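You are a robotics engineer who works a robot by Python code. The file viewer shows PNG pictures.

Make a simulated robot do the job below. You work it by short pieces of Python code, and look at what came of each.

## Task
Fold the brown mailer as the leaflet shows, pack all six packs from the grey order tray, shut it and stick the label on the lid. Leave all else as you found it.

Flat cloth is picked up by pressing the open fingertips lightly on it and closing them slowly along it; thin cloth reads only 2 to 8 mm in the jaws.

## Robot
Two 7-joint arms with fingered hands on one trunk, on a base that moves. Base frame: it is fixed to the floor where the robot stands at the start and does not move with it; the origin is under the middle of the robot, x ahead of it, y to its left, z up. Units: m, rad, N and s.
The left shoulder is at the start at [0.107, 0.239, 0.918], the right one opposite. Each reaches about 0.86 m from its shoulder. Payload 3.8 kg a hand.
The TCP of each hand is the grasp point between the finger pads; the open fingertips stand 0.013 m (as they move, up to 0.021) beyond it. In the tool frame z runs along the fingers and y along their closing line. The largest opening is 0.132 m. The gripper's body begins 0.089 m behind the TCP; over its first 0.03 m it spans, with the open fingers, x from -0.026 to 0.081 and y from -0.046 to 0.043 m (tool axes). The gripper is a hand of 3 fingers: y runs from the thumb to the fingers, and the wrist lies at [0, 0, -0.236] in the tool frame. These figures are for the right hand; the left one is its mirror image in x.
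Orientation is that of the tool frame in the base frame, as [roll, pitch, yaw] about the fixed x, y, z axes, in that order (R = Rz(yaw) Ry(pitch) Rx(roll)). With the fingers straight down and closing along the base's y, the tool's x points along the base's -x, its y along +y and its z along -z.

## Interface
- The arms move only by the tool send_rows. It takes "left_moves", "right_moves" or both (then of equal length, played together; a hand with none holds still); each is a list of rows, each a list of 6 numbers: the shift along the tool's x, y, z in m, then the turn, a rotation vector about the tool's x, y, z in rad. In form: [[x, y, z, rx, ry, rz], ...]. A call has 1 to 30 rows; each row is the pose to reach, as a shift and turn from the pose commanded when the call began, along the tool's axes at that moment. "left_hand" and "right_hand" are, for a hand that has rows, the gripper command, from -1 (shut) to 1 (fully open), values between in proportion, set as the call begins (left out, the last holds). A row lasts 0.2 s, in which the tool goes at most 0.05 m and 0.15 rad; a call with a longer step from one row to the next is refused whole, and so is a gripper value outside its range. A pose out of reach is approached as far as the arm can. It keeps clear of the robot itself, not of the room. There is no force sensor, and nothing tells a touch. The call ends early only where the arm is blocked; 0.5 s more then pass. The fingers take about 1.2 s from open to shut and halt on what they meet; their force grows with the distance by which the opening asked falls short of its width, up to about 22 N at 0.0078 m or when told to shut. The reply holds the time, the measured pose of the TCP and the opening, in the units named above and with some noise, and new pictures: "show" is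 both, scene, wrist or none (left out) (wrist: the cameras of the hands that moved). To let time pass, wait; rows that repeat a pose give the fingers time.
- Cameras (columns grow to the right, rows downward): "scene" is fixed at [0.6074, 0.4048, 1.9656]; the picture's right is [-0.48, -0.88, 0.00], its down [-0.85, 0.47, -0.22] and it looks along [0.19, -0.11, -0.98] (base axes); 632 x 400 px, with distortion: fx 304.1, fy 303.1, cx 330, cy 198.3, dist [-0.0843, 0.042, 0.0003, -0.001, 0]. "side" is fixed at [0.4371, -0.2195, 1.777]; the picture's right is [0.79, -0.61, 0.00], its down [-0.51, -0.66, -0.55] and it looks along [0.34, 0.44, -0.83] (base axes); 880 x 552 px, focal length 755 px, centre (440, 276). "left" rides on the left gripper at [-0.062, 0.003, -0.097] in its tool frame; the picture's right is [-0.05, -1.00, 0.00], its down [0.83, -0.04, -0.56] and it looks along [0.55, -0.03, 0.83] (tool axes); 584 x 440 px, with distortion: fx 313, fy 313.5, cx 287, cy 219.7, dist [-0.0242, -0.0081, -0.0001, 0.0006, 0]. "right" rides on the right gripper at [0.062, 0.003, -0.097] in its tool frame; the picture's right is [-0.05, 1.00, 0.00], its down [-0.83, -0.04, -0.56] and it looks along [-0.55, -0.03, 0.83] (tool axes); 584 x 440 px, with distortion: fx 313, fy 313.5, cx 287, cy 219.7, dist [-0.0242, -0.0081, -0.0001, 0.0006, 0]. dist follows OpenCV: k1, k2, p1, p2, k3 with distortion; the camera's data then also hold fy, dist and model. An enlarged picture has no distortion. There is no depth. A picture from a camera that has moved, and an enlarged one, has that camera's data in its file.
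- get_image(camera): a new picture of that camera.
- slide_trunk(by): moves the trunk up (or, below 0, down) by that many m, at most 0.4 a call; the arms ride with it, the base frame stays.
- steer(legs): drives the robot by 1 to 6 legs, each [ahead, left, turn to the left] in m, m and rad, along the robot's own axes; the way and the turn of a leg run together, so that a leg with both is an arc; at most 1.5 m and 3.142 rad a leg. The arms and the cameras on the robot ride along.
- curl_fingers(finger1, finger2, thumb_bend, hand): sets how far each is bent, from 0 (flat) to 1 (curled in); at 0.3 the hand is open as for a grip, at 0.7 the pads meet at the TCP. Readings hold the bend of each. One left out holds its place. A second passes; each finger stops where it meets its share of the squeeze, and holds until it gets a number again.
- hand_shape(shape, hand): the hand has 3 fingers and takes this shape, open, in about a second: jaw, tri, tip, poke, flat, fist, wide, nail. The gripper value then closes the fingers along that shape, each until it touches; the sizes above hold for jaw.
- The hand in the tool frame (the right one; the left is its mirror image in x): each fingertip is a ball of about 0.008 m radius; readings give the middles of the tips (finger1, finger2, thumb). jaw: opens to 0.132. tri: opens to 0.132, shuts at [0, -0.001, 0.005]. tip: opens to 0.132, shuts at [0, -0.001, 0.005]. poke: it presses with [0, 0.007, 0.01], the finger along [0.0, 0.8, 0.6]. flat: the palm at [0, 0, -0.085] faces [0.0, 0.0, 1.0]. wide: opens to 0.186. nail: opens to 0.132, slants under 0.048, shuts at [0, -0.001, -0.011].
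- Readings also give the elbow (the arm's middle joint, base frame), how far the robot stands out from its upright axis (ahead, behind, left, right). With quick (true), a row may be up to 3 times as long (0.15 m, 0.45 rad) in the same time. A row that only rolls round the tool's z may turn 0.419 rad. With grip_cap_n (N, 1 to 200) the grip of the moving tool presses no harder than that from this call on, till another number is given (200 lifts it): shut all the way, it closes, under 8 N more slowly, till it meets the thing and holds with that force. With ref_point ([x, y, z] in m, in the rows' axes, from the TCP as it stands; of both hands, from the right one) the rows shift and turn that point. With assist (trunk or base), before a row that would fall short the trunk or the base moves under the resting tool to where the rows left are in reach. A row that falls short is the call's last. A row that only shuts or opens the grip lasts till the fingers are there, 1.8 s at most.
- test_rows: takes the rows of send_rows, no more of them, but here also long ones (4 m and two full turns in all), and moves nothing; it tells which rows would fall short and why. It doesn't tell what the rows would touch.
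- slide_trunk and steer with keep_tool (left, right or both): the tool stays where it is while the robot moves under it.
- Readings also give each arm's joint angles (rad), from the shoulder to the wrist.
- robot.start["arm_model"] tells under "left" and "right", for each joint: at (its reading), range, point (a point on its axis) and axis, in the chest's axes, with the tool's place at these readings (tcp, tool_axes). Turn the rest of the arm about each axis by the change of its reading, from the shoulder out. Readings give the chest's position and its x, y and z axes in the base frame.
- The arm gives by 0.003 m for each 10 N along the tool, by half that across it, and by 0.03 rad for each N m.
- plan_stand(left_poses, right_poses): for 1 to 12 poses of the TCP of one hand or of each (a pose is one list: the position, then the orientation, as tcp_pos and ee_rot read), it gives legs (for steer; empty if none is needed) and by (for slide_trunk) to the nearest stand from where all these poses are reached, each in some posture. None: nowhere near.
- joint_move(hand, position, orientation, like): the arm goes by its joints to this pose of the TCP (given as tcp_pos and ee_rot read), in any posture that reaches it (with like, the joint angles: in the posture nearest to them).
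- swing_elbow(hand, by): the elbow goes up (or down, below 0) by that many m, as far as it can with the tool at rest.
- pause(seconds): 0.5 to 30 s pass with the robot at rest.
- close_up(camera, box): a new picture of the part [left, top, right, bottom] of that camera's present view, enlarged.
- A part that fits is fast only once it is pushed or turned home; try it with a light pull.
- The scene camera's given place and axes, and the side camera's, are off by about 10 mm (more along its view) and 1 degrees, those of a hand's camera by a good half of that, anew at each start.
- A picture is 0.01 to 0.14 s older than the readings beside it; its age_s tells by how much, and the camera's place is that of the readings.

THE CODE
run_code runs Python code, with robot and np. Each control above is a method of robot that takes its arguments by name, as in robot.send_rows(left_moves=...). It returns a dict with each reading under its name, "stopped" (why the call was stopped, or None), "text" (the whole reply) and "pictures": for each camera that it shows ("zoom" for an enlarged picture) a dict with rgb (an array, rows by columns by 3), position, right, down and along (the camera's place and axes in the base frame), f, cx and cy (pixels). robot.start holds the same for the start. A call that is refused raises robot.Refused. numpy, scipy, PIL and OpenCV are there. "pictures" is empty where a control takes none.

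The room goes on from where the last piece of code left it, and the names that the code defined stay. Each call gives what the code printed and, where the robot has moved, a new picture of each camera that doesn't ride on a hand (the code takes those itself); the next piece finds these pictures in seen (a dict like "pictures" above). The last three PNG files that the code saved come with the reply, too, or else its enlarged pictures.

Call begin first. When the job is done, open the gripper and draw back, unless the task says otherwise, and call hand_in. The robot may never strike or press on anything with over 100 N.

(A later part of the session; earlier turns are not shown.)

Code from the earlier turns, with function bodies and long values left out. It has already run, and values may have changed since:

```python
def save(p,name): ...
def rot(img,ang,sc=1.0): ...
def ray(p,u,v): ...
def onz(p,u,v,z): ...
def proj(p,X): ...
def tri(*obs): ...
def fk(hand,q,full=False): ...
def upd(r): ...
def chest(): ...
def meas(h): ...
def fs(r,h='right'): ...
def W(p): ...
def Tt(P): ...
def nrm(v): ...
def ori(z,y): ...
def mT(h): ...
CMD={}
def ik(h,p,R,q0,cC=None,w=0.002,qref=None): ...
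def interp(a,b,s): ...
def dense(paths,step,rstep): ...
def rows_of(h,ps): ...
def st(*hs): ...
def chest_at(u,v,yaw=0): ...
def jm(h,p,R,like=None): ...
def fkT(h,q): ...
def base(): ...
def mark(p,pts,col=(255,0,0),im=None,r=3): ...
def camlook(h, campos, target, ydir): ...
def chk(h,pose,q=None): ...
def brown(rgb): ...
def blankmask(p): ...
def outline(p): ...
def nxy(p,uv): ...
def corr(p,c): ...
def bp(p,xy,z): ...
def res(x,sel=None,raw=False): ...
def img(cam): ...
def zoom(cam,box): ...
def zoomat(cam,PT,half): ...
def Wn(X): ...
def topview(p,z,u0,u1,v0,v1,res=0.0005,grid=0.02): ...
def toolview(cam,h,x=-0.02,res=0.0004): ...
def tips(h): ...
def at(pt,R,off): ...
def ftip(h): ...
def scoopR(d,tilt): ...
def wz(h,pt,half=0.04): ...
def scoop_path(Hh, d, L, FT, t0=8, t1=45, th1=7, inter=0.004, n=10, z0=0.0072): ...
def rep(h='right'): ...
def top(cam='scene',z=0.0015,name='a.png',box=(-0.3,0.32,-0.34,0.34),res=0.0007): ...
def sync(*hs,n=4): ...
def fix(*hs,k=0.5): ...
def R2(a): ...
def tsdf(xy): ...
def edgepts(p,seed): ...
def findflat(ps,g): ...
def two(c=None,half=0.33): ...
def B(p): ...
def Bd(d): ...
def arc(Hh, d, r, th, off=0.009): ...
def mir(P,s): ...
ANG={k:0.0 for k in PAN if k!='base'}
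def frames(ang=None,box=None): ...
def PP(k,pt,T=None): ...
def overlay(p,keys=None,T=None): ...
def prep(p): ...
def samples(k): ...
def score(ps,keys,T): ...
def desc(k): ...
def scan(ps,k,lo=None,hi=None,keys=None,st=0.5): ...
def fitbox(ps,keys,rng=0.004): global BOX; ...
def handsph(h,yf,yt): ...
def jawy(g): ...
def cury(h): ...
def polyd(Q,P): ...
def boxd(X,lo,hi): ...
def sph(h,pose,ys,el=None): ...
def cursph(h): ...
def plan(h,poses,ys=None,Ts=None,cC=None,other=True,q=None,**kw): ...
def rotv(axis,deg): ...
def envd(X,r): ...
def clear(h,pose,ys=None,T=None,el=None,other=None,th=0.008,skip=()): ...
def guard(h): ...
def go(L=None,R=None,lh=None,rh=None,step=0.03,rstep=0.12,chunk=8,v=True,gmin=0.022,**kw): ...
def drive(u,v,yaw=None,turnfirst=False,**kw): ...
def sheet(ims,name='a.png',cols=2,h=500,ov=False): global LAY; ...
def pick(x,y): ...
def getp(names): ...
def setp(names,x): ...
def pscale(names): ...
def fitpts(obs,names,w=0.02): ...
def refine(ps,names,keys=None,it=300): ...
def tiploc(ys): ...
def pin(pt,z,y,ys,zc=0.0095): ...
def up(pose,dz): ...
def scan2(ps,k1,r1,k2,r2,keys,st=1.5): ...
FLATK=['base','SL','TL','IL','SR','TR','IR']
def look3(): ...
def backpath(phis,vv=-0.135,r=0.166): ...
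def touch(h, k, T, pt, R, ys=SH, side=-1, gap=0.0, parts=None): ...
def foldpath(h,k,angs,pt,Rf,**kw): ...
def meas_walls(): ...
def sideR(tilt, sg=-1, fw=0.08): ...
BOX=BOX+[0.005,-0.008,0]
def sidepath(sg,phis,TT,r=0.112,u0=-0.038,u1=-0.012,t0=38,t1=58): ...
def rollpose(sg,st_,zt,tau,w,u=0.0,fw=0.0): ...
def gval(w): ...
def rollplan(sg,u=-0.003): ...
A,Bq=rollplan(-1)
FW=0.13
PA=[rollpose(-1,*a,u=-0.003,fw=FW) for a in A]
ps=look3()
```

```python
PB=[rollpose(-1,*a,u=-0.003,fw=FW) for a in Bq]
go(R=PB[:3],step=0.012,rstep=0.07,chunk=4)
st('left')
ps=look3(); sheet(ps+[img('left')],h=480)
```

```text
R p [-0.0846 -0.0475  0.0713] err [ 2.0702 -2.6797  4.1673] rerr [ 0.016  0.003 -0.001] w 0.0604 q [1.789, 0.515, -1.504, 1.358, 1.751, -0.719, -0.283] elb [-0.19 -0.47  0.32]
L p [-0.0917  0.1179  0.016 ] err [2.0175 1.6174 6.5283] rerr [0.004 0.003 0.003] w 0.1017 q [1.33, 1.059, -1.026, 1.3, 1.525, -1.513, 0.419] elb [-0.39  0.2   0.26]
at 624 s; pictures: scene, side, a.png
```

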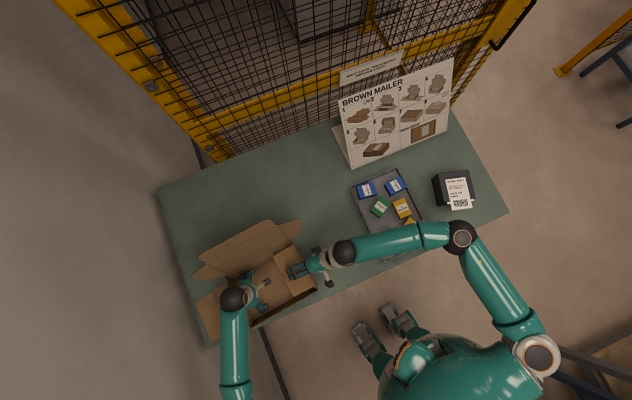

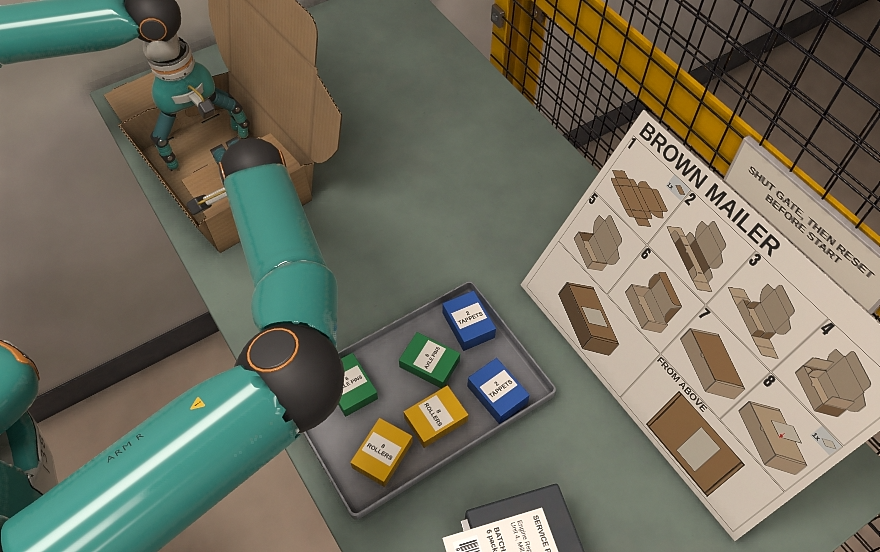

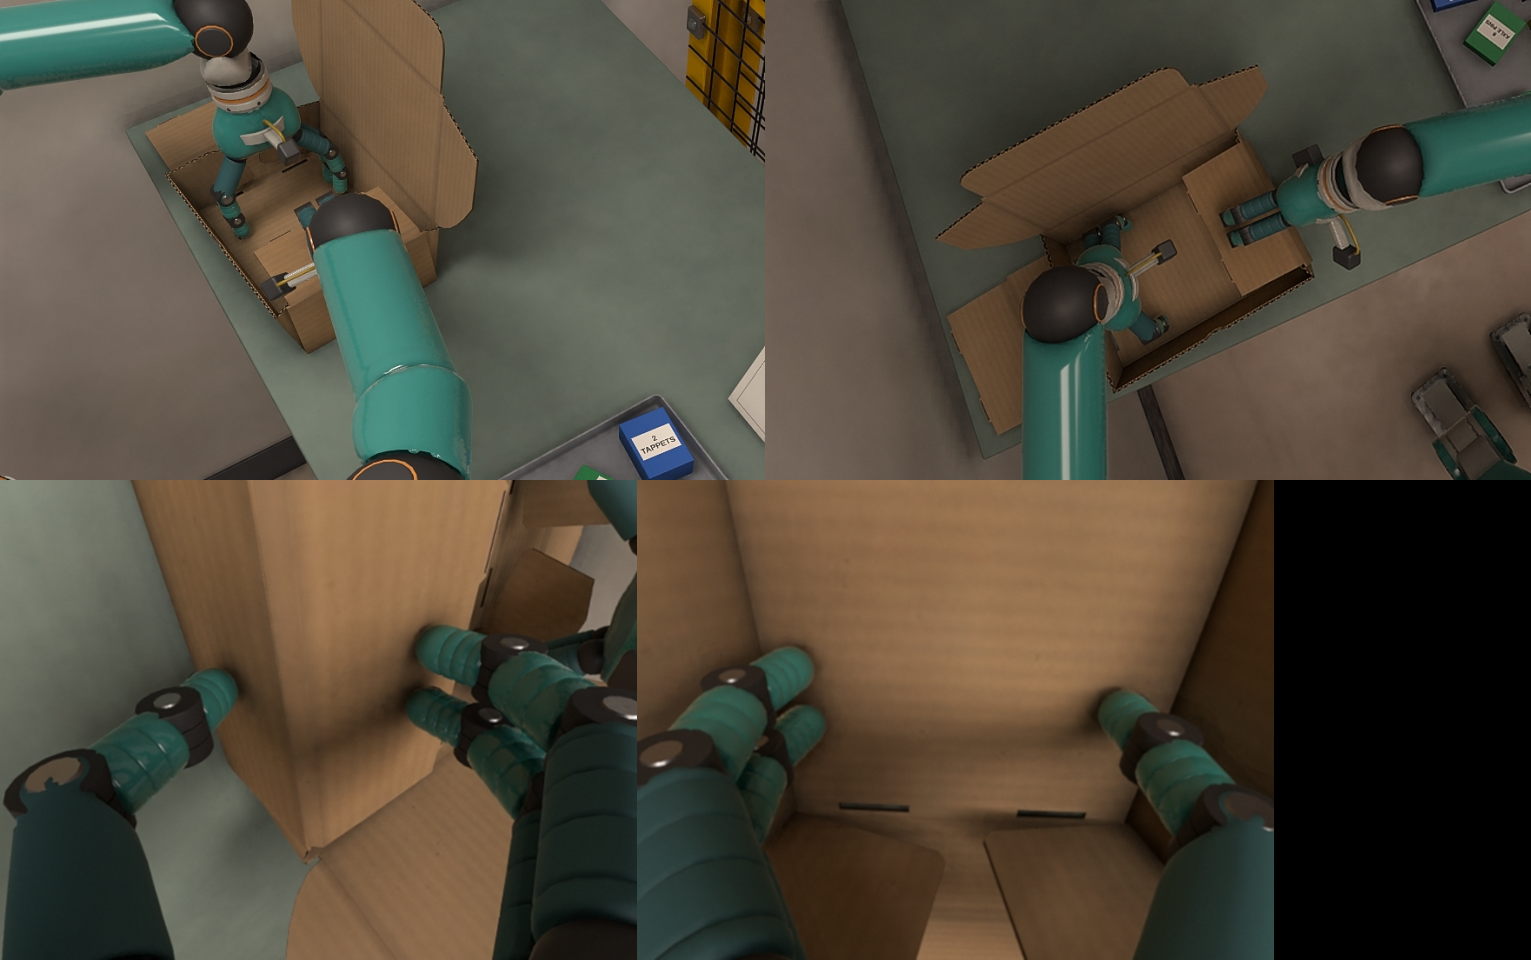

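```python
c=B([0,-0.1,0.06])
z1=zoomat('scene',c,0.13); z2=zoomat('side',c,0.13)
pr=img('right')
sheet([z1,z2,pr,zoom('right',[150,200,450,426])],h=520)
print(tips('right'))
```

```text
[[-0.0982 -0.0135  0.09  ]
 [-0.075  -0.0147  0.0908]
 [-0.0817 -0.0764  0.0444]]
at 624 s; pictures: a.png
```

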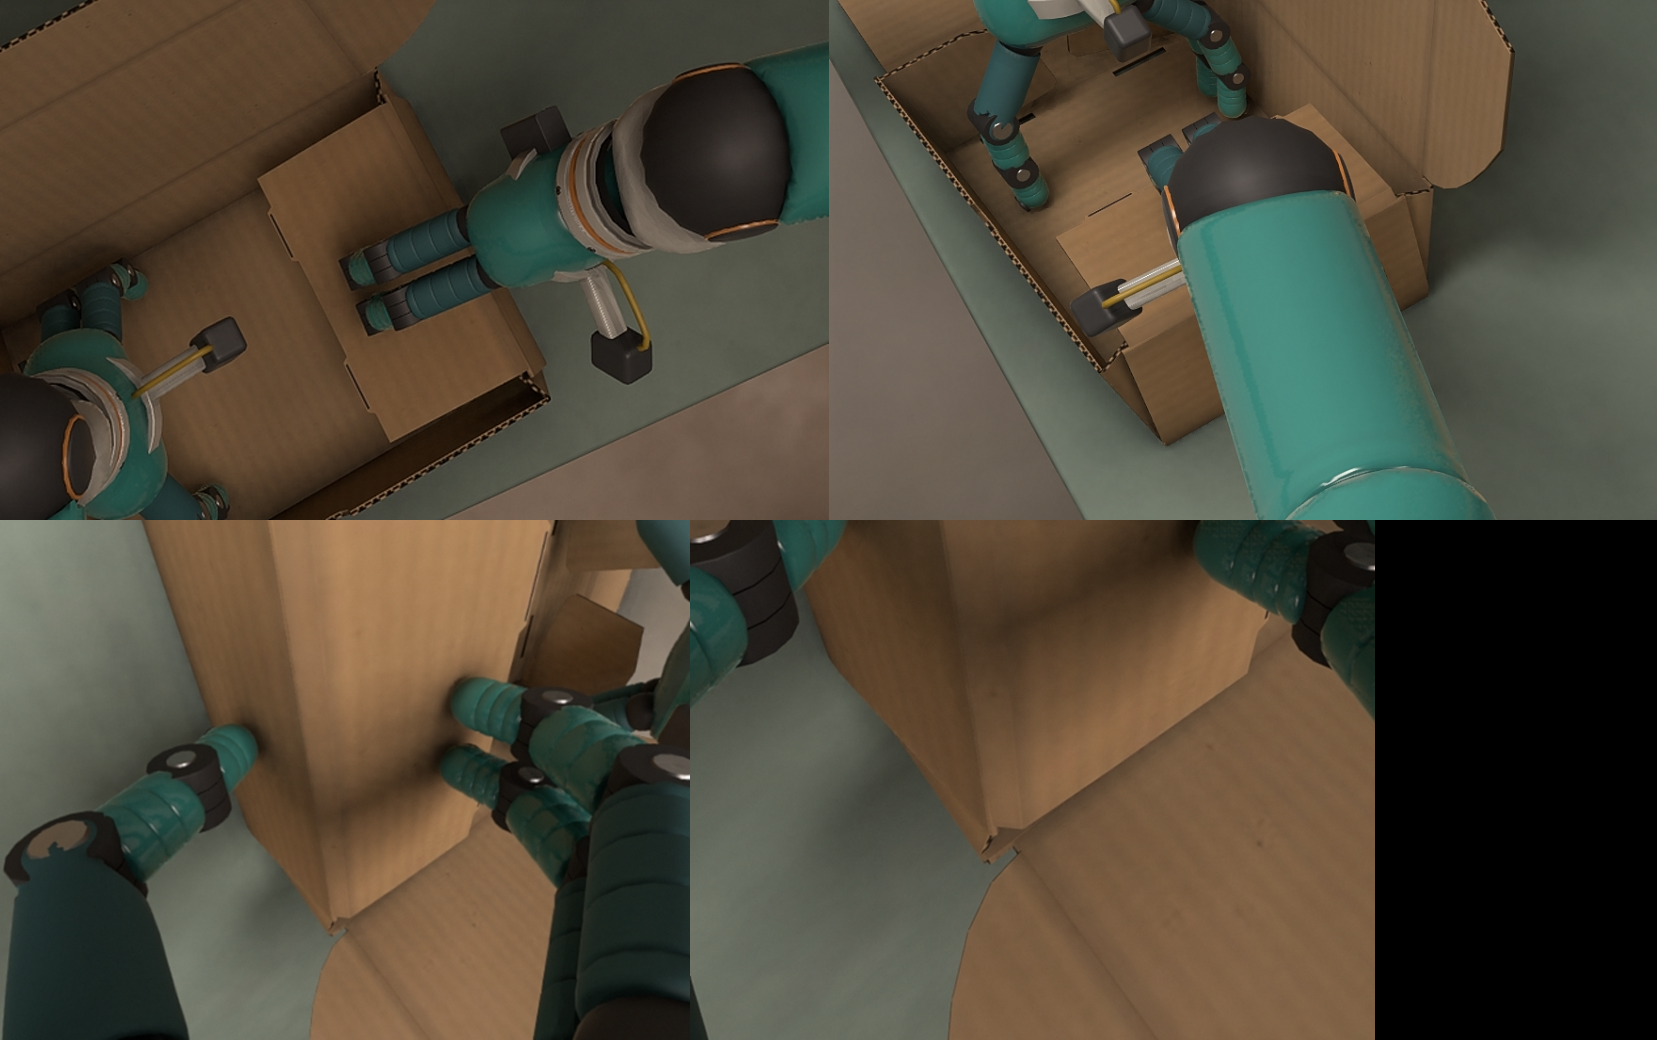

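```python
ps=meas_walls()
ANG.update(SR=90,TR=50,IR=35)
pz=[z1,z2]
refine(pz+ps,['SR','TR','IR'],keys=['SR','TR','IR'])
sheet(pz+ps,h=520,ov=True)
print(ANG)
```

```text
F 81.0 q 25.0/8.2; K 74.5 q 13.1/10.3; lid 2.5 q 22.3/6.7; 
{'SR': 89.8488, 'TR': 49.8898, 'IR': 35.5981} 32.0
{'F': 81.0, 'K': 74.5, 'lid': 2.5, 'tuck': 0, 'eFL': 98.5, 'eKL': 82.0, 'SL': 0.0, 'TL': 0.0, 'IL': 0.0, 'wL': 0.0, 'eFR': 81.0, 'eKR': 81.5, 'SR': 89.84879902175554, 'TR': 49.88981282742266, 'IR': 35.598080361164314, 'wR': 0}
at 624 s; pictures: a.png
```

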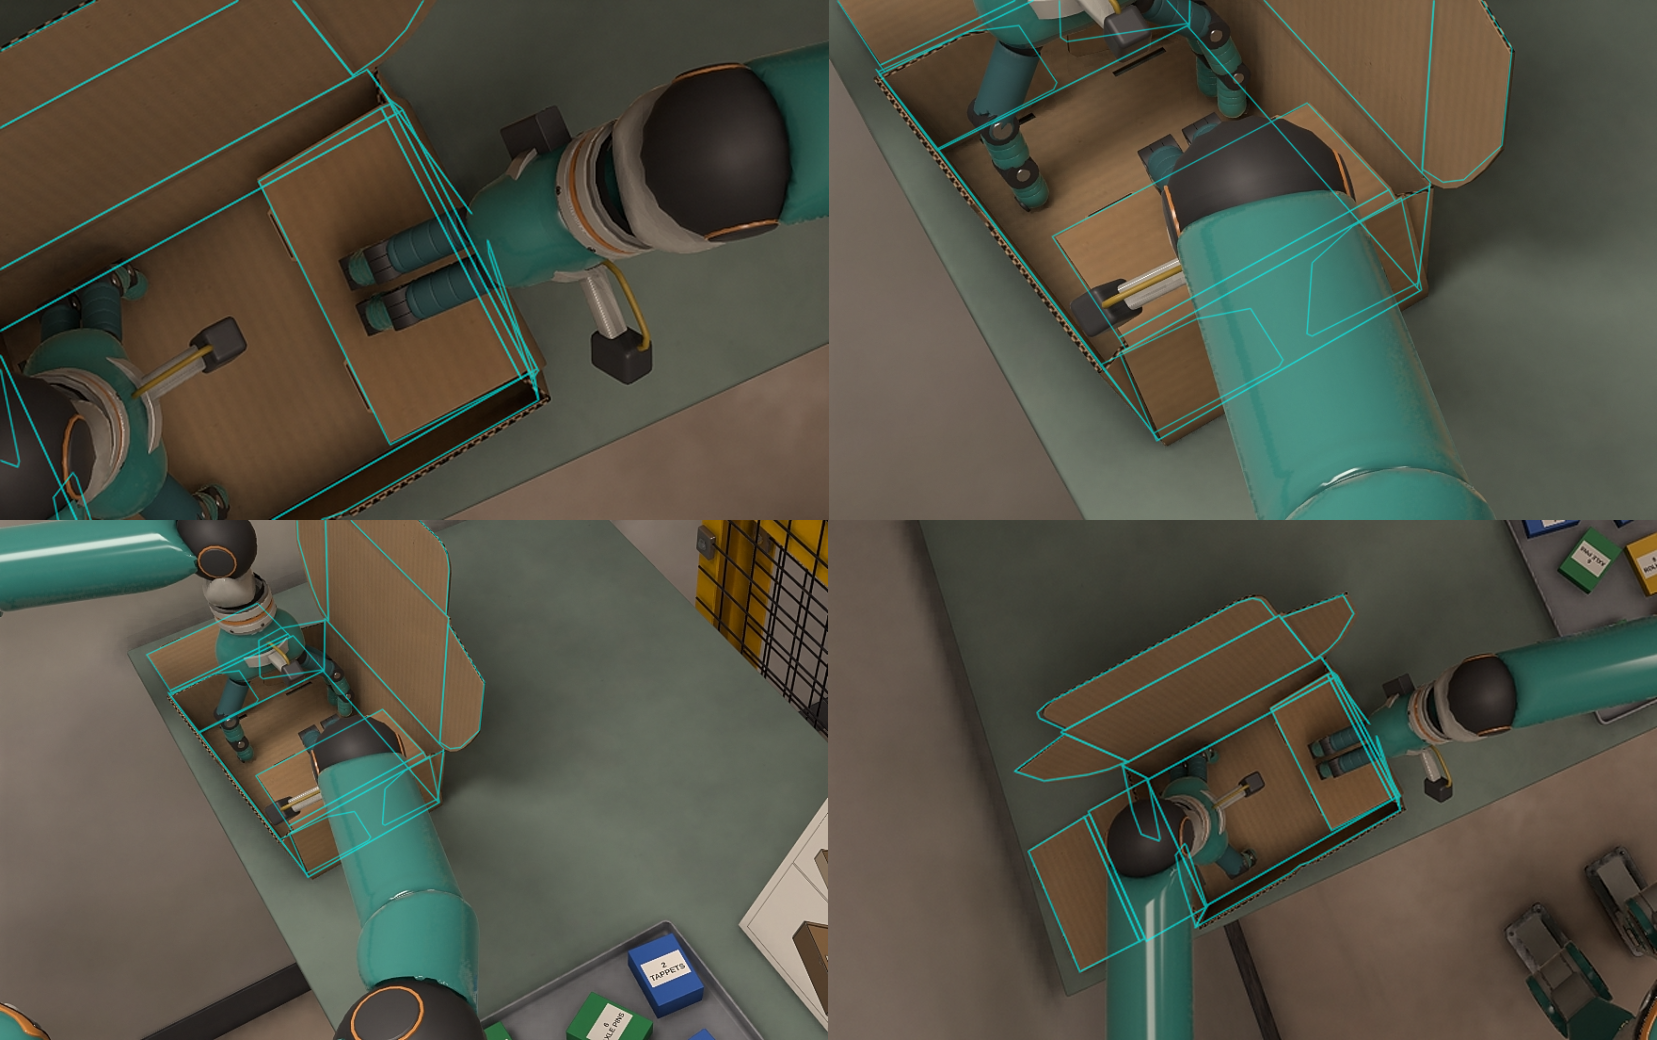

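```python
print(FLATK)
b0=BOX.copy()
upd(robot.pause(seconds=2)); st('right')
z1=zoomat('scene',c,0.13); z2=zoomat('side',c,0.13); ps=two(B([0.02,0,0.08]),0.27)
refine([z1,z2]+ps,['u','v','yaw','F','K','lid'] if False else ['F','K','lid'],keys=['F','K','lid','tuck','wL','wR'])
fitbox([z1,z2]+ps,['F','lid','tuck','wL','wR','SL','IL','SR'],rng=0.002)
sheet([z1,z2],h=520,ov=True)
```

```text
['base', 'SL', 'TL', 'IL', 'SR', 'TR', 'IR']
R p [-0.0847 -0.0472  0.0716] err [ 1.9445 -2.3895  4.4673] rerr [ 0.012  0.003 -0.001] w 0.06 q [1.792, 0.515, -1.504, 1.358, 1.749, -0.723, -0.281] elb [-0.19 -0.47  0.31]
{'F': 80.6428, 'K': 75.4518, 'lid': 1.3365} 88.3
BOX [-0.0924  0.0593  0.089 ] 115.7
at 626 s; pictures: scene, side, a.png
```

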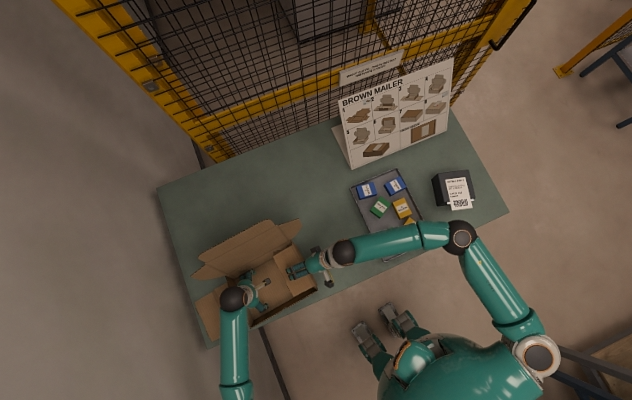

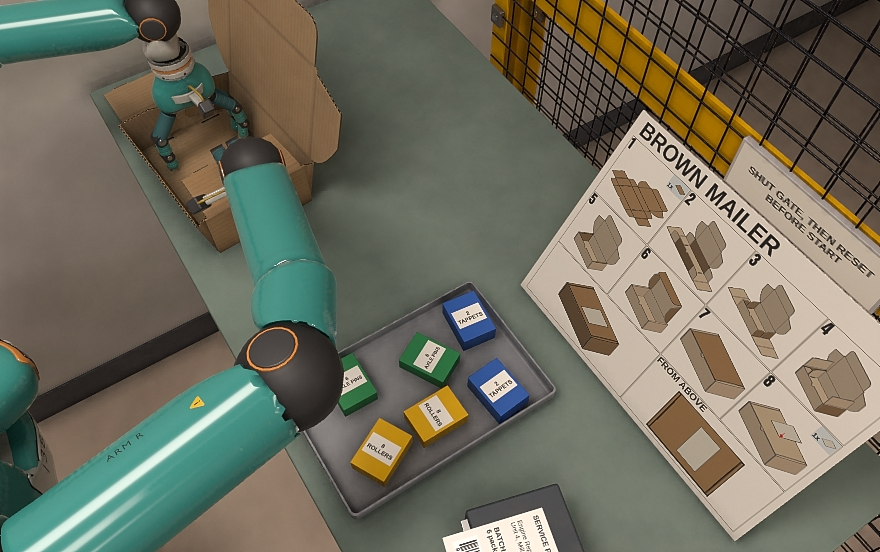

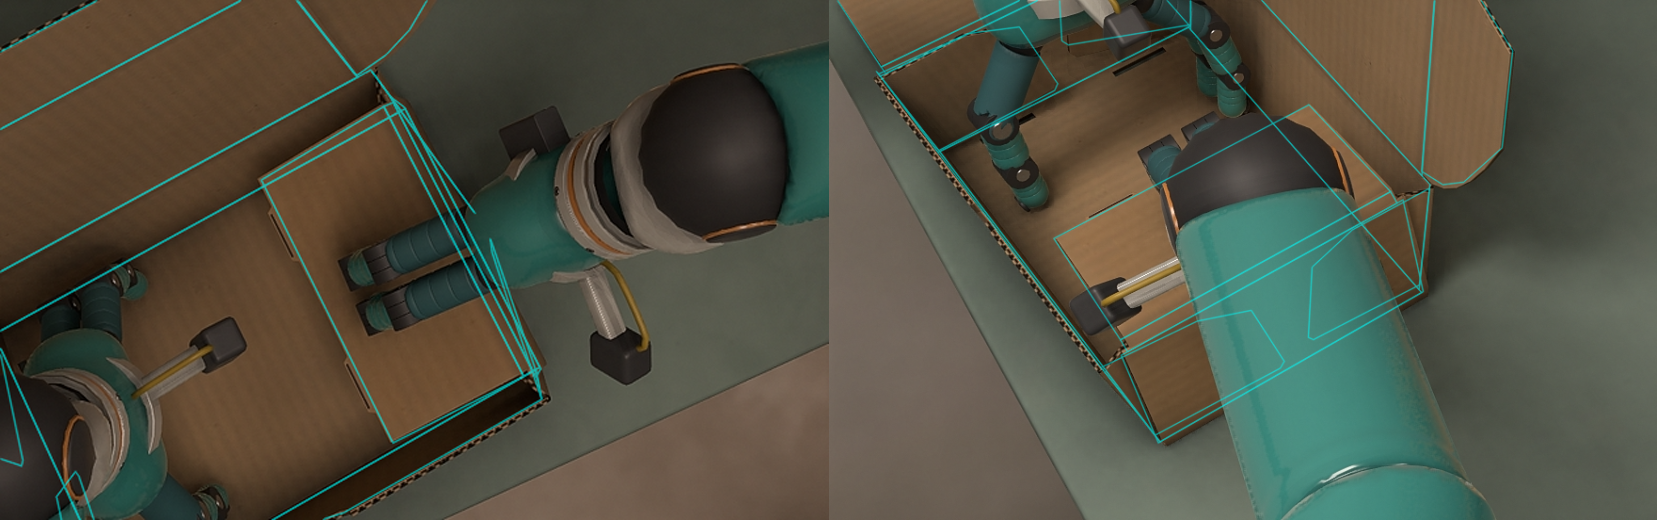

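```python
go(R=rollpose(-1,0.0125,0.041,36,0.06,u=-0.003,fw=FW))
upd(robot.pause(seconds=0.6)); st('right','left')
z1=zoomat('scene',c,0.13); z2=zoomat('side',c,0.13); ps=two(B([0.02,0,0.08]),0.27)
refine([z1,z2]+ps,['F','K','lid'],keys=['F','K','lid','tuck','wL','wR'])
sheet([z1,z2],h=520,ov=True)
```

```text
R p [-0.0857 -0.0482  0.0695] err [0.5719 0.1704 2.3673] rerr [ 0.011  0.002 -0.004] w 0.0601 q [1.792, 0.52, -1.508, 1.368, 1.744, -0.717, -0.271] elb [-0.19 -0.47  0.32]
R p [-0.0858 -0.0482  0.0696] err [0.4723 0.1617 2.4673] rerr [ 0.009  0.002 -0.003] w 0.0601 q [1.792, 0.52, -1.508, 1.367, 1.744, -0.719, -0.272] elb [-0.19 -0.47  0.32]
L p [-0.0916  0.1166  0.0146] err [2.1305 0.3223 5.1283] rerr [0.005 0.003 0.003] w 0.1014 q [1.33, 1.059, -1.026, 1.299, 1.525, -1.513, 0.421] elb [-0.38  0.21  0.25]
{'F': 80.6256, 'K': 75.4529, 'lid': 1.3988} 94.0
at 627 s; pictures: scene, side, a.png
```

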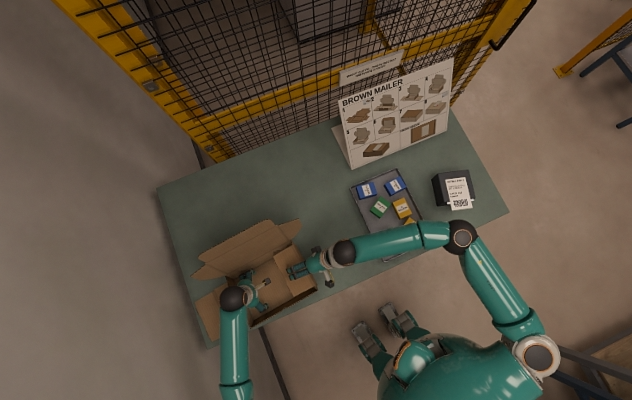

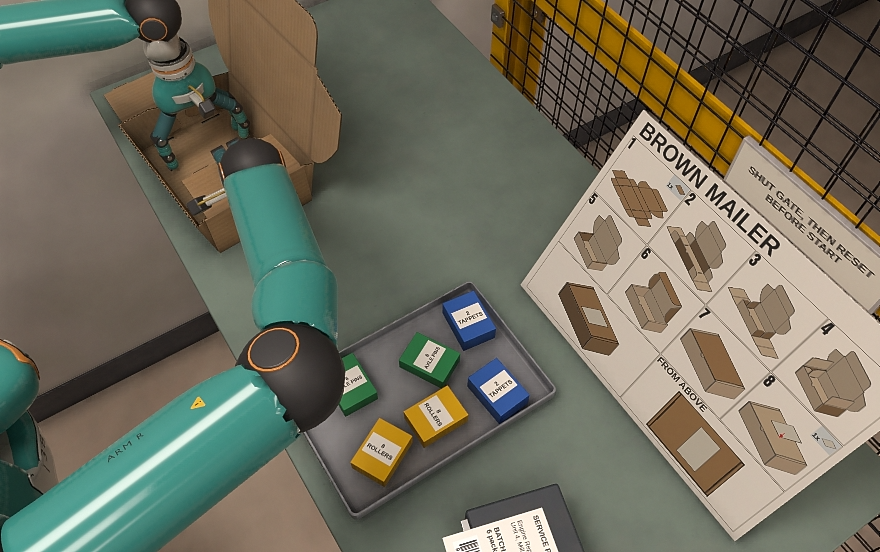

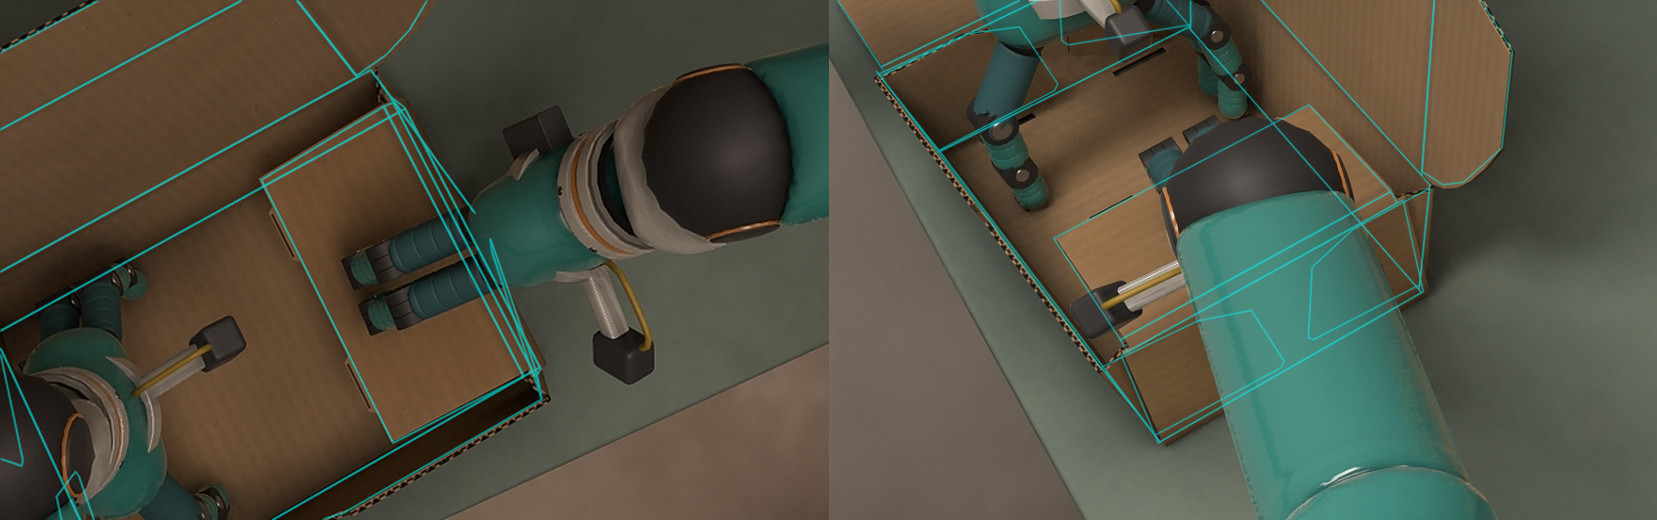

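```python
def rstep(tau,w,zt,s=0.0125,sg=-1,h='right',u=-0.003,fw=None):
    fw=FW if fw is None else fw
    P=rollpose(sg,s,zt,tau,w,u=u,fw=fw)
    if h=='right': go(R=P,rh=gval(w),step=0.004,rstep=0.03)
    else: go(L=P,lh=gval(w),step=0.004,rstep=0.03)
def mK():
    global z1,z2,ps
    z1=zoomat('scene',c,0.13); z2=zoomat('side',c,0.13); ps=two(B([0.02,0,0.08]),0.27)
    scan(ps,'K',ANG['K']-3,ANG['K']+12,keys=['K','lid','tuck','wL','wR']); scan(ps,'F',76,92,keys=['F'])
    refine([z1,z2]+ps,['F','K','lid'],keys=['F','K','lid','tuck','wL','wR'])
rstep(31,0.06,0.041); mK()
sheet([z1,z2],h=520,ov=True)
```

```text
R p [-0.0859 -0.0477  0.0709] err [ 0.6214 -1.4981  6.4135] rerr [ 0.02   0.    -0.005] w 0.0598 q [1.829, 0.475, -1.522, 1.314, 1.751, -0.794, -0.267] elb [-0.19 -0.45  0.32]
K 75.4528749948875 q 31.9/9.6; F 81.0 q 23.2/8.8; {'F': 80.6697, 'K': 75.6337, 'lid': 1.4493} 94.0
at 628 s; pictures: scene, side, a.png
```

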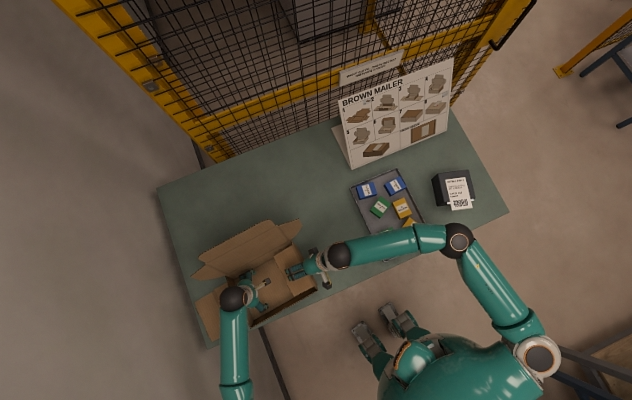

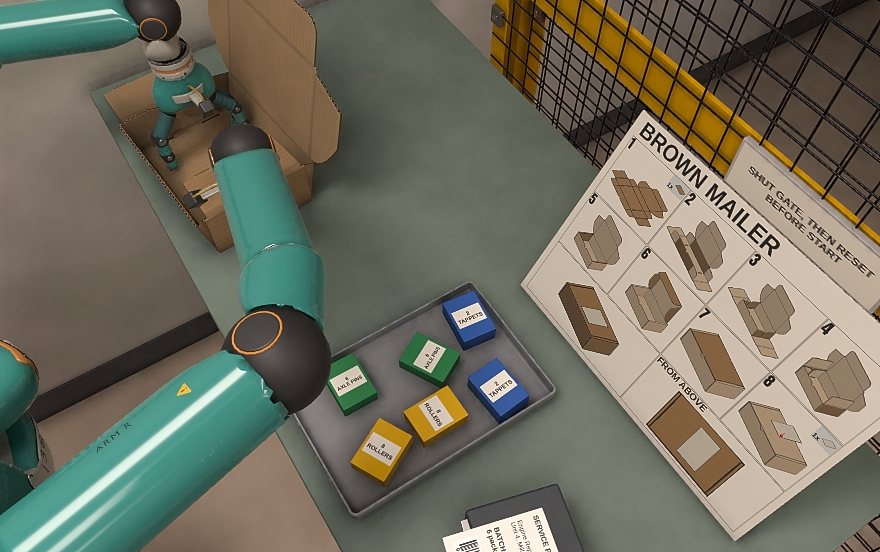

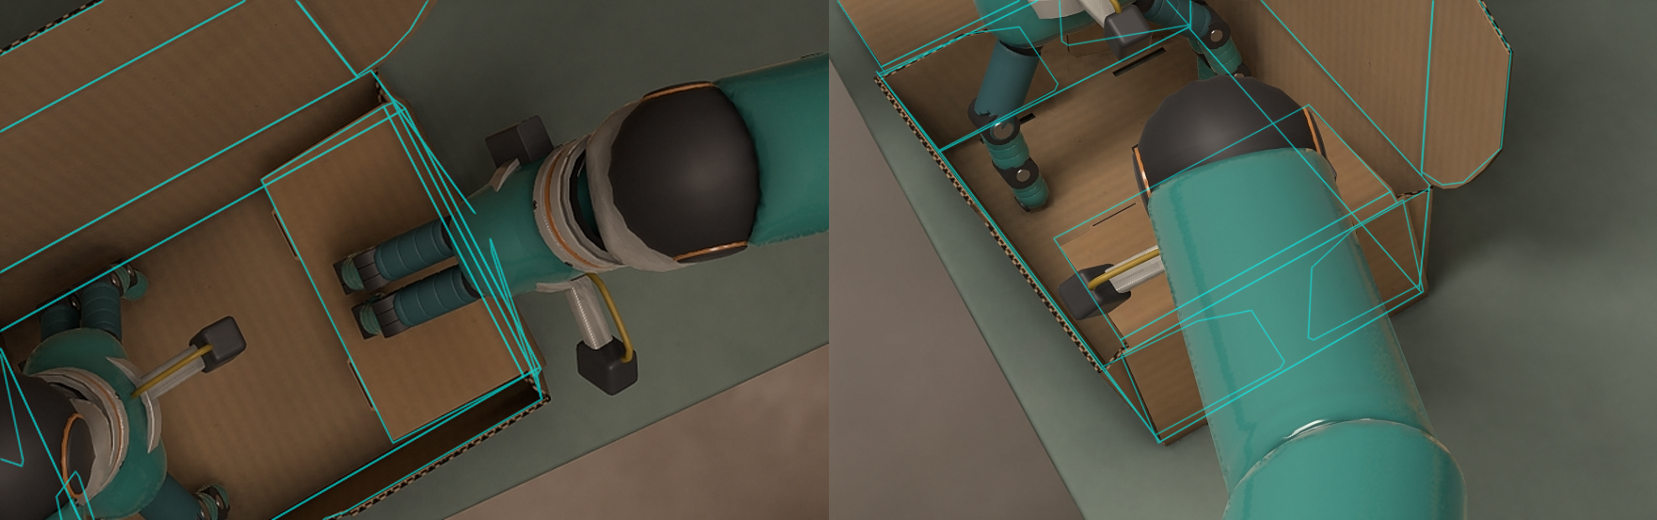

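```python
rstep(35.5,0.06,0.041)
pl=img('left'); cl=B([0,0.12,0.05]); zl=[zoomat('side',cl,0.12),zoomat('scene',cl,0.12),zoom('left',[120,250,472,440])]
scan(zl+[pl],'eFL',80,108,keys=['eFL']); scan(zl+[pl],'eKL',72,100,keys=['eKL'])
sheet(zl+[pl],h=520,ov=True)
```

```text
R p [-0.0854 -0.0485  0.0688] err [ 0.917  -0.3285  1.9233] rerr [ 0.007  0.    -0.004] w 0.0591 q [1.805, 0.511, -1.524, 1.356, 1.758, -0.721, -0.278] elb [-0.19 -0.47  0.32]
eFL 99.5 q 6.5/2.4; eKL 91.5 q 3.7/0.8; def sph(h,pose,ys,el=None):
    nm,C,r=handsph(h,*ys); X=pose[0]+C@pose[1].T
    if el is not None:
        w=pose[0]-pose[1][:,2]*.236; X=np.vstack([X,w+(el-w)*np.linspace(.1,1,10)[:,None]]); r=np.r_[r,np.linspace(.038,.05,10)]; nm=np.r_[nm,['arm']*10]
    return nm,X,r

at 629 s; pictures: scene, side, a.png
```

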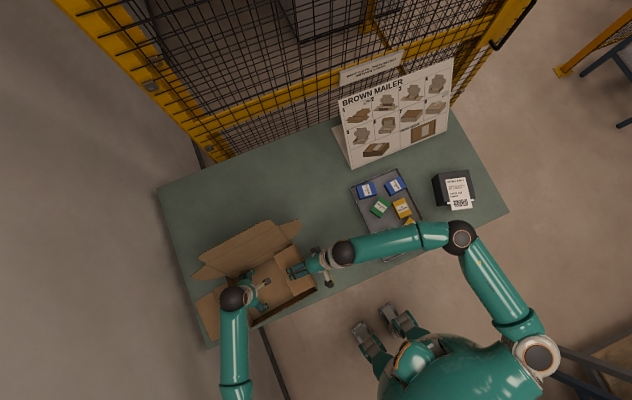

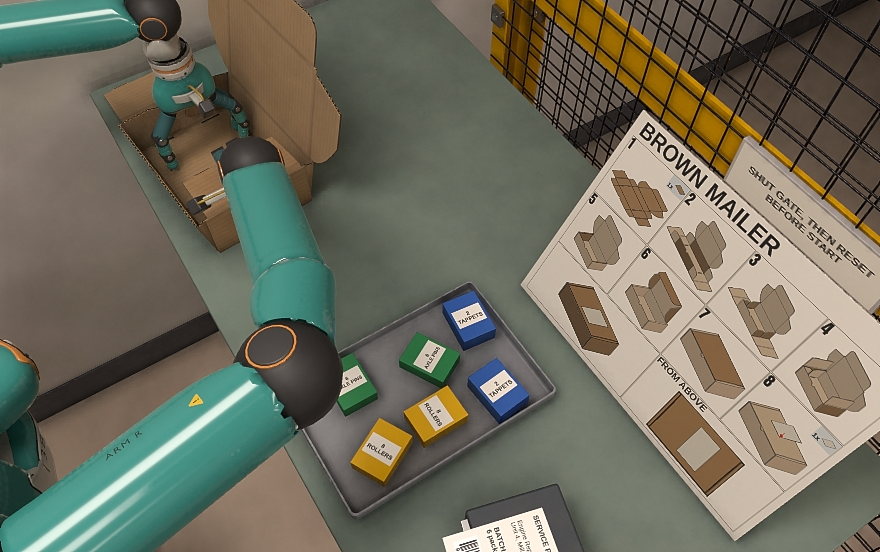

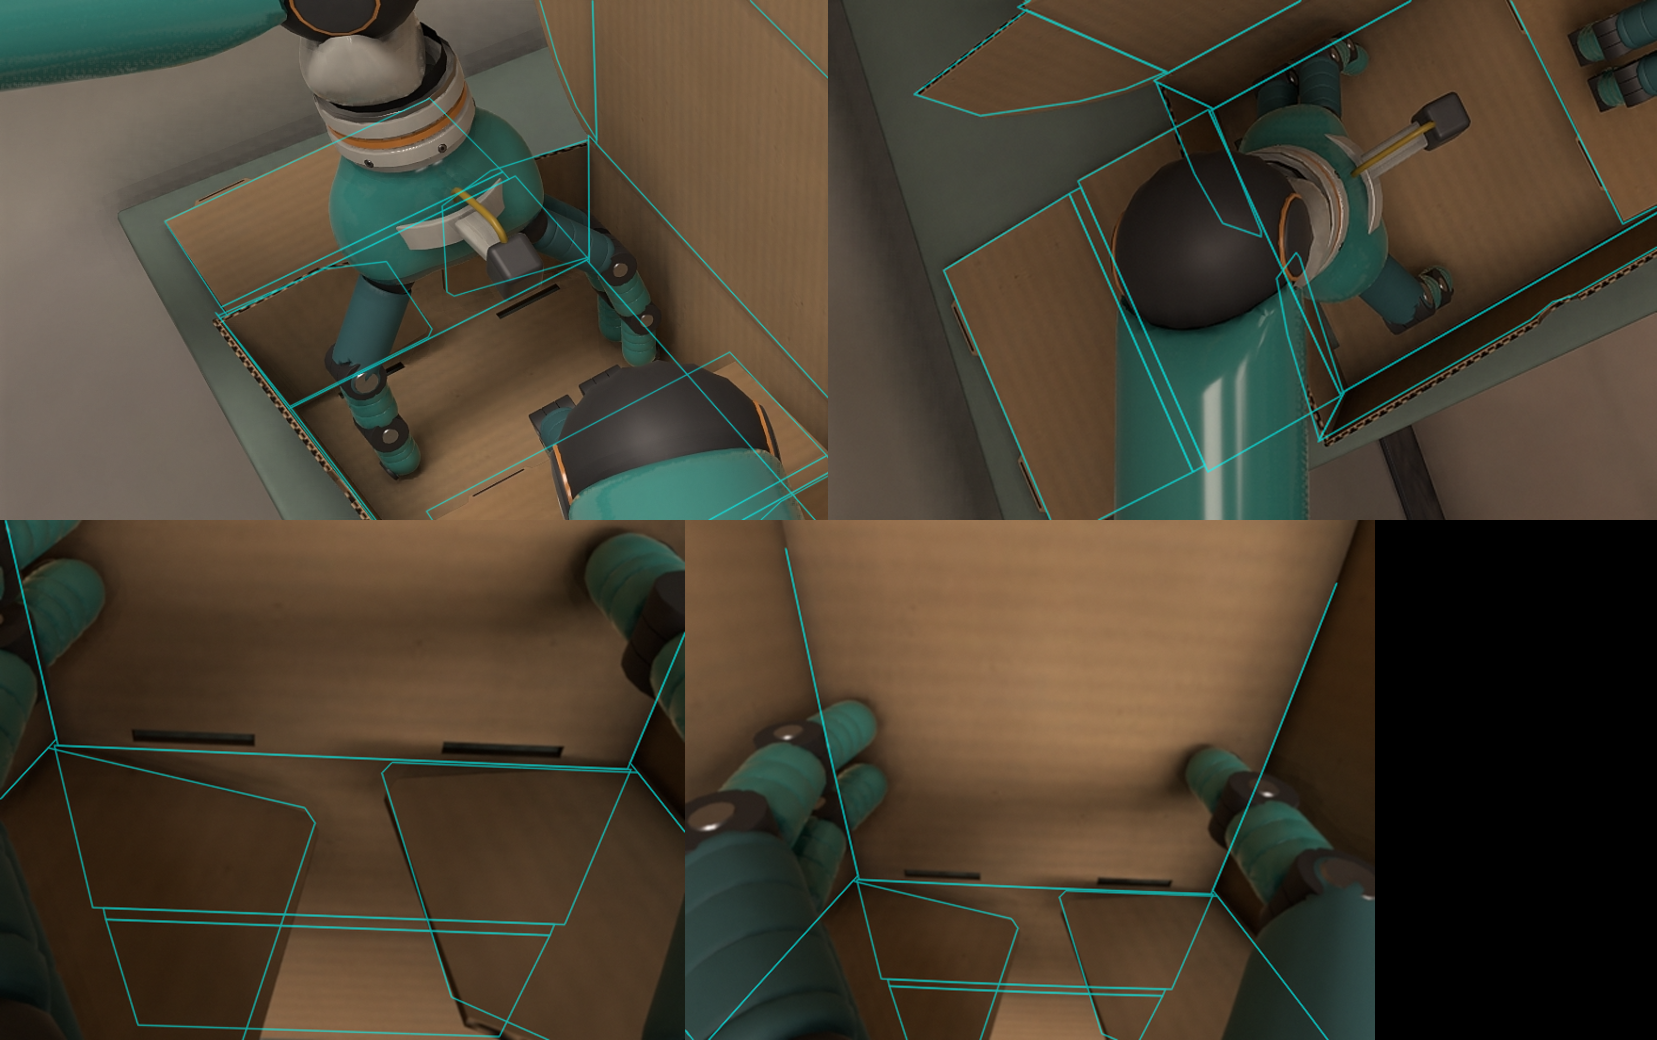

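```python
ANG.update(eFL=96,eKL=88,SR=90,TR=50,IR=37)
RL=ori(Bd([0.06,-0.05,-1]),Bd([1,0,0]))
def earpose(F=None,K=None,dF=0.040,dK=0.046,dz=0.0,sg=1,lean=(0.0,-0.05),fx=-0.012):
    a=dict(ANG); 
    if F is not None: a['F']=F
    if K is not None: a['K']=K
    T=frames(a); s='L' if sg>0 else 'R'
    pf=PP('eF'+s,[-0.1465,sg*(0.122+dF),-0.0012],T)+[0,0,0.008+dz]; pk=PP('eK'+s,[0.1465,sg*(0.122+dK),-0.0012],T)+[0,0,0.008+dz]
    d=pk-pf; L=np.linalg.norm(d); Ly=np.sqrt(L*L-fx*fx); w=Ly-0.017
    R=ori(Bd([0,lean[1],-1]),d); # y along d, then correct so that the chosen finger lies on the line
    y=nrm(d); z=Bd([0,lean[1],-1]); z=nrm(z-y*(z@y)); R=np.stack([np.cross(y,z),y,z],1)
    R=R@rotv([0,0,1],np.degrees(np.arcsin(fx/L)))
    return at(pf,R,[0,-(w/2+0.009),0.004]),w,pk
for fx in(0.012,-0.012):
    P0,w0,pk=earpose(fx=fx); print(fx,P0[0],w0,pk,P0[0]+tiploc(jawy(gval(w0)))@P0[1].T, P0[1])
    P1,w1,_=earpose(88,88,fx=fx)
    plan('left',[up(CMD['left'],0.06),up(CMD['left'],0.11),up(P0,0.035),P0],ys=[jawy(0.55)]*2+[jawy(gval(w0))]*2)
    plan('left',[P1],ys=[jawy(gval(w1))],Ts=[frames({**ANG,'F':88,'K':88})]); print(w1)
print(clear('right',CMD['right'],T=frames({**ANG,'F':90,'K':90})))
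```

```text
0.012 [-0.1024  0.1749  0.0887] 0.0835444240425042 [-0.0528  0.1881  0.0863] [[-0.0528  0.1881  0.0853]
 [-0.0521  0.1641  0.0864]
 [-0.1529  0.1733  0.0826]] [[-0.0256  0.9987  0.0434]
 [ 0.9987  0.0275 -0.044 ]
 [-0.0452  0.0422 -0.9981]]
0 [-0.094  0.116  0.069] q [ 1.4  1.1 -1.   1.3  1.6 -1.6  0.4]  el [-0.39  0.21  0.28] {}
1 [-0.094  0.116  0.119] q [ 1.5  1.1 -1.   1.3  1.6 -1.7  0.4]  el [-0.39  0.21  0.3 ] {}
2 [-0.102  0.175  0.124] q [ 1.5  1.2 -1.   1.3  1.6 -1.7  0.3]  el [-0.41  0.22  0.31] {}
3 [-0.102  0.175  0.089] q [ 1.4  1.2 -1.   1.3  1.6 -1.6  0.3]  el [-0.41  0.22  0.3 ] {'ttip>eFL': -1, 'ftip>eKL': -2, 'fD>eKL': 8}
0 [-0.106  0.175  0.083] q [ 1.4  1.2 -1.   1.3  1.6 -1.6  0.2]  el [-0.4   0.22  0.29] {'ttip>eFL': -1, 'ftip>eKL': -2, 'fD>eKL': 7}
0.05823199640626181
-0.012 [-0.1041  0.1868  0.0881] 0.0835444240425042 [-0.0528  0.1881  0.0863] [[-0.059   0.2112  0.084 ]
 [-0.0528  0.1881  0.0853]
 [-0.1529  0.1733  0.0826]] [[-0.2599  0.9646  0.0434]
 [ 0.9641  0.2618 -0.044 ]
 [-0.0538  0.0304 -0.9981]]
0 [-0.094  0.116  0.069] q [ 1.4  1.1 -1.   1.3  1.6 -1.6  0.4]  el [-0.39  0.21  0.28] {}
1 [-0.094  0.116  0.119] q [ 1.5  1.1 -1.   1.3  1.6 -1.7  0.4]  el [-0.39  0.21  0.3 ] {}
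2 [-0.104  0.187  0.123] q [ 1.5  1.2 -1.   1.2  1.6 -1.7  0.5]  el [-0.41  0.22  0.31] {}
3 [-0.104  0.187  0.088] q [ 1.4  1.2 -1.   1.3  1.6 -1.6  0.5]  el [-0.41  0.23  0.3 ] {'ttip>eFL': -1, 'ftip>eKL': -2, 'fD>eKL': 8}
0 [-0.108  0.186  0.082] q [ 1.4  1.2 -1.   1.2  1.6 -1.6  0.5]  el [-0.41  0.22  0.29] {'ttip>eFL': -1, 'ftip>eKL': -2, 'fD>eKL': 7}
0.05823199640626181
{'ttip>eFR': -5, 'tD>eFR': 2, 'ttip>eKR': 0, 'tD>eKR': 5, 'ttip>SR': 4, 'ftip>IR': -7, 'fD>IR': 3}
at 629 s; pictures: none, as the robot has not moved
```

```python
P0,w0,pk=earpose(fx=0.012)
Lc=CMD['left']
go(L=[up(Lc,0.012)],step=0.006)
go(L=[up(Lc,0.10)],step=0.025)
go(L=[up(P0,0.028),up(P0,0.014)],lh=gval(w0),step=0.02)
st('right')
pl=img('left'); zl=[zoomat('side',cl,0.12),zoomat('scene',cl,0.12)]
scan(zl+[pl],'eFL',80,108,keys=['eFL']); scan(zl+[pl],'eKL',72,100,keys=['eKL'])
sheet(zl+[pl,pl['rgb']],h=520,ov=True)
```

```text
L p [-0.0932  0.1178  0.02  ] err [ 0.5145  1.5867 -1.4717] rerr [0.005 0.001 0.002] w 0.1032 q [1.33, 1.07, -1.019, 1.316, 1.529, -1.518, 0.426] elb [-0.39  0.21  0.26]
L p [-0.0944  0.1173  0.1073] err [-0.6462  1.0839 -2.1717] rerr [0.003 0.001 0.002] w 0.1032 q [1.454, 1.108, -0.962, 1.318, 1.585, -1.684, 0.442] elb [-0.38  0.21  0.3 ]
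L p [-0.1026  0.1762  0.102 ] err [-0.2126  1.2322 -0.7045] rerr [ 0.002 -0.002  0.002] w 0.0818 q [1.426, 1.197, -0.977, 1.292, 1.574, -1.642, 0.265] elb [-0.41  0.22  0.3 ]
R p [-0.0852 -0.0485  0.0663] err [ 1.1162 -0.3111 -0.5767] rerr [ 0.004  0.003 -0.002] w 0.0596 q [1.808, 0.513, -1.527, 1.361, 1.758, -0.723, -0.274] elb [-0.19 -0.46  0.32]
eFL 99.0 q 10.2/2.4; eKL 88.0 q 5.9/3.8;
at 634 s; pictures: scene, side, a.png
```

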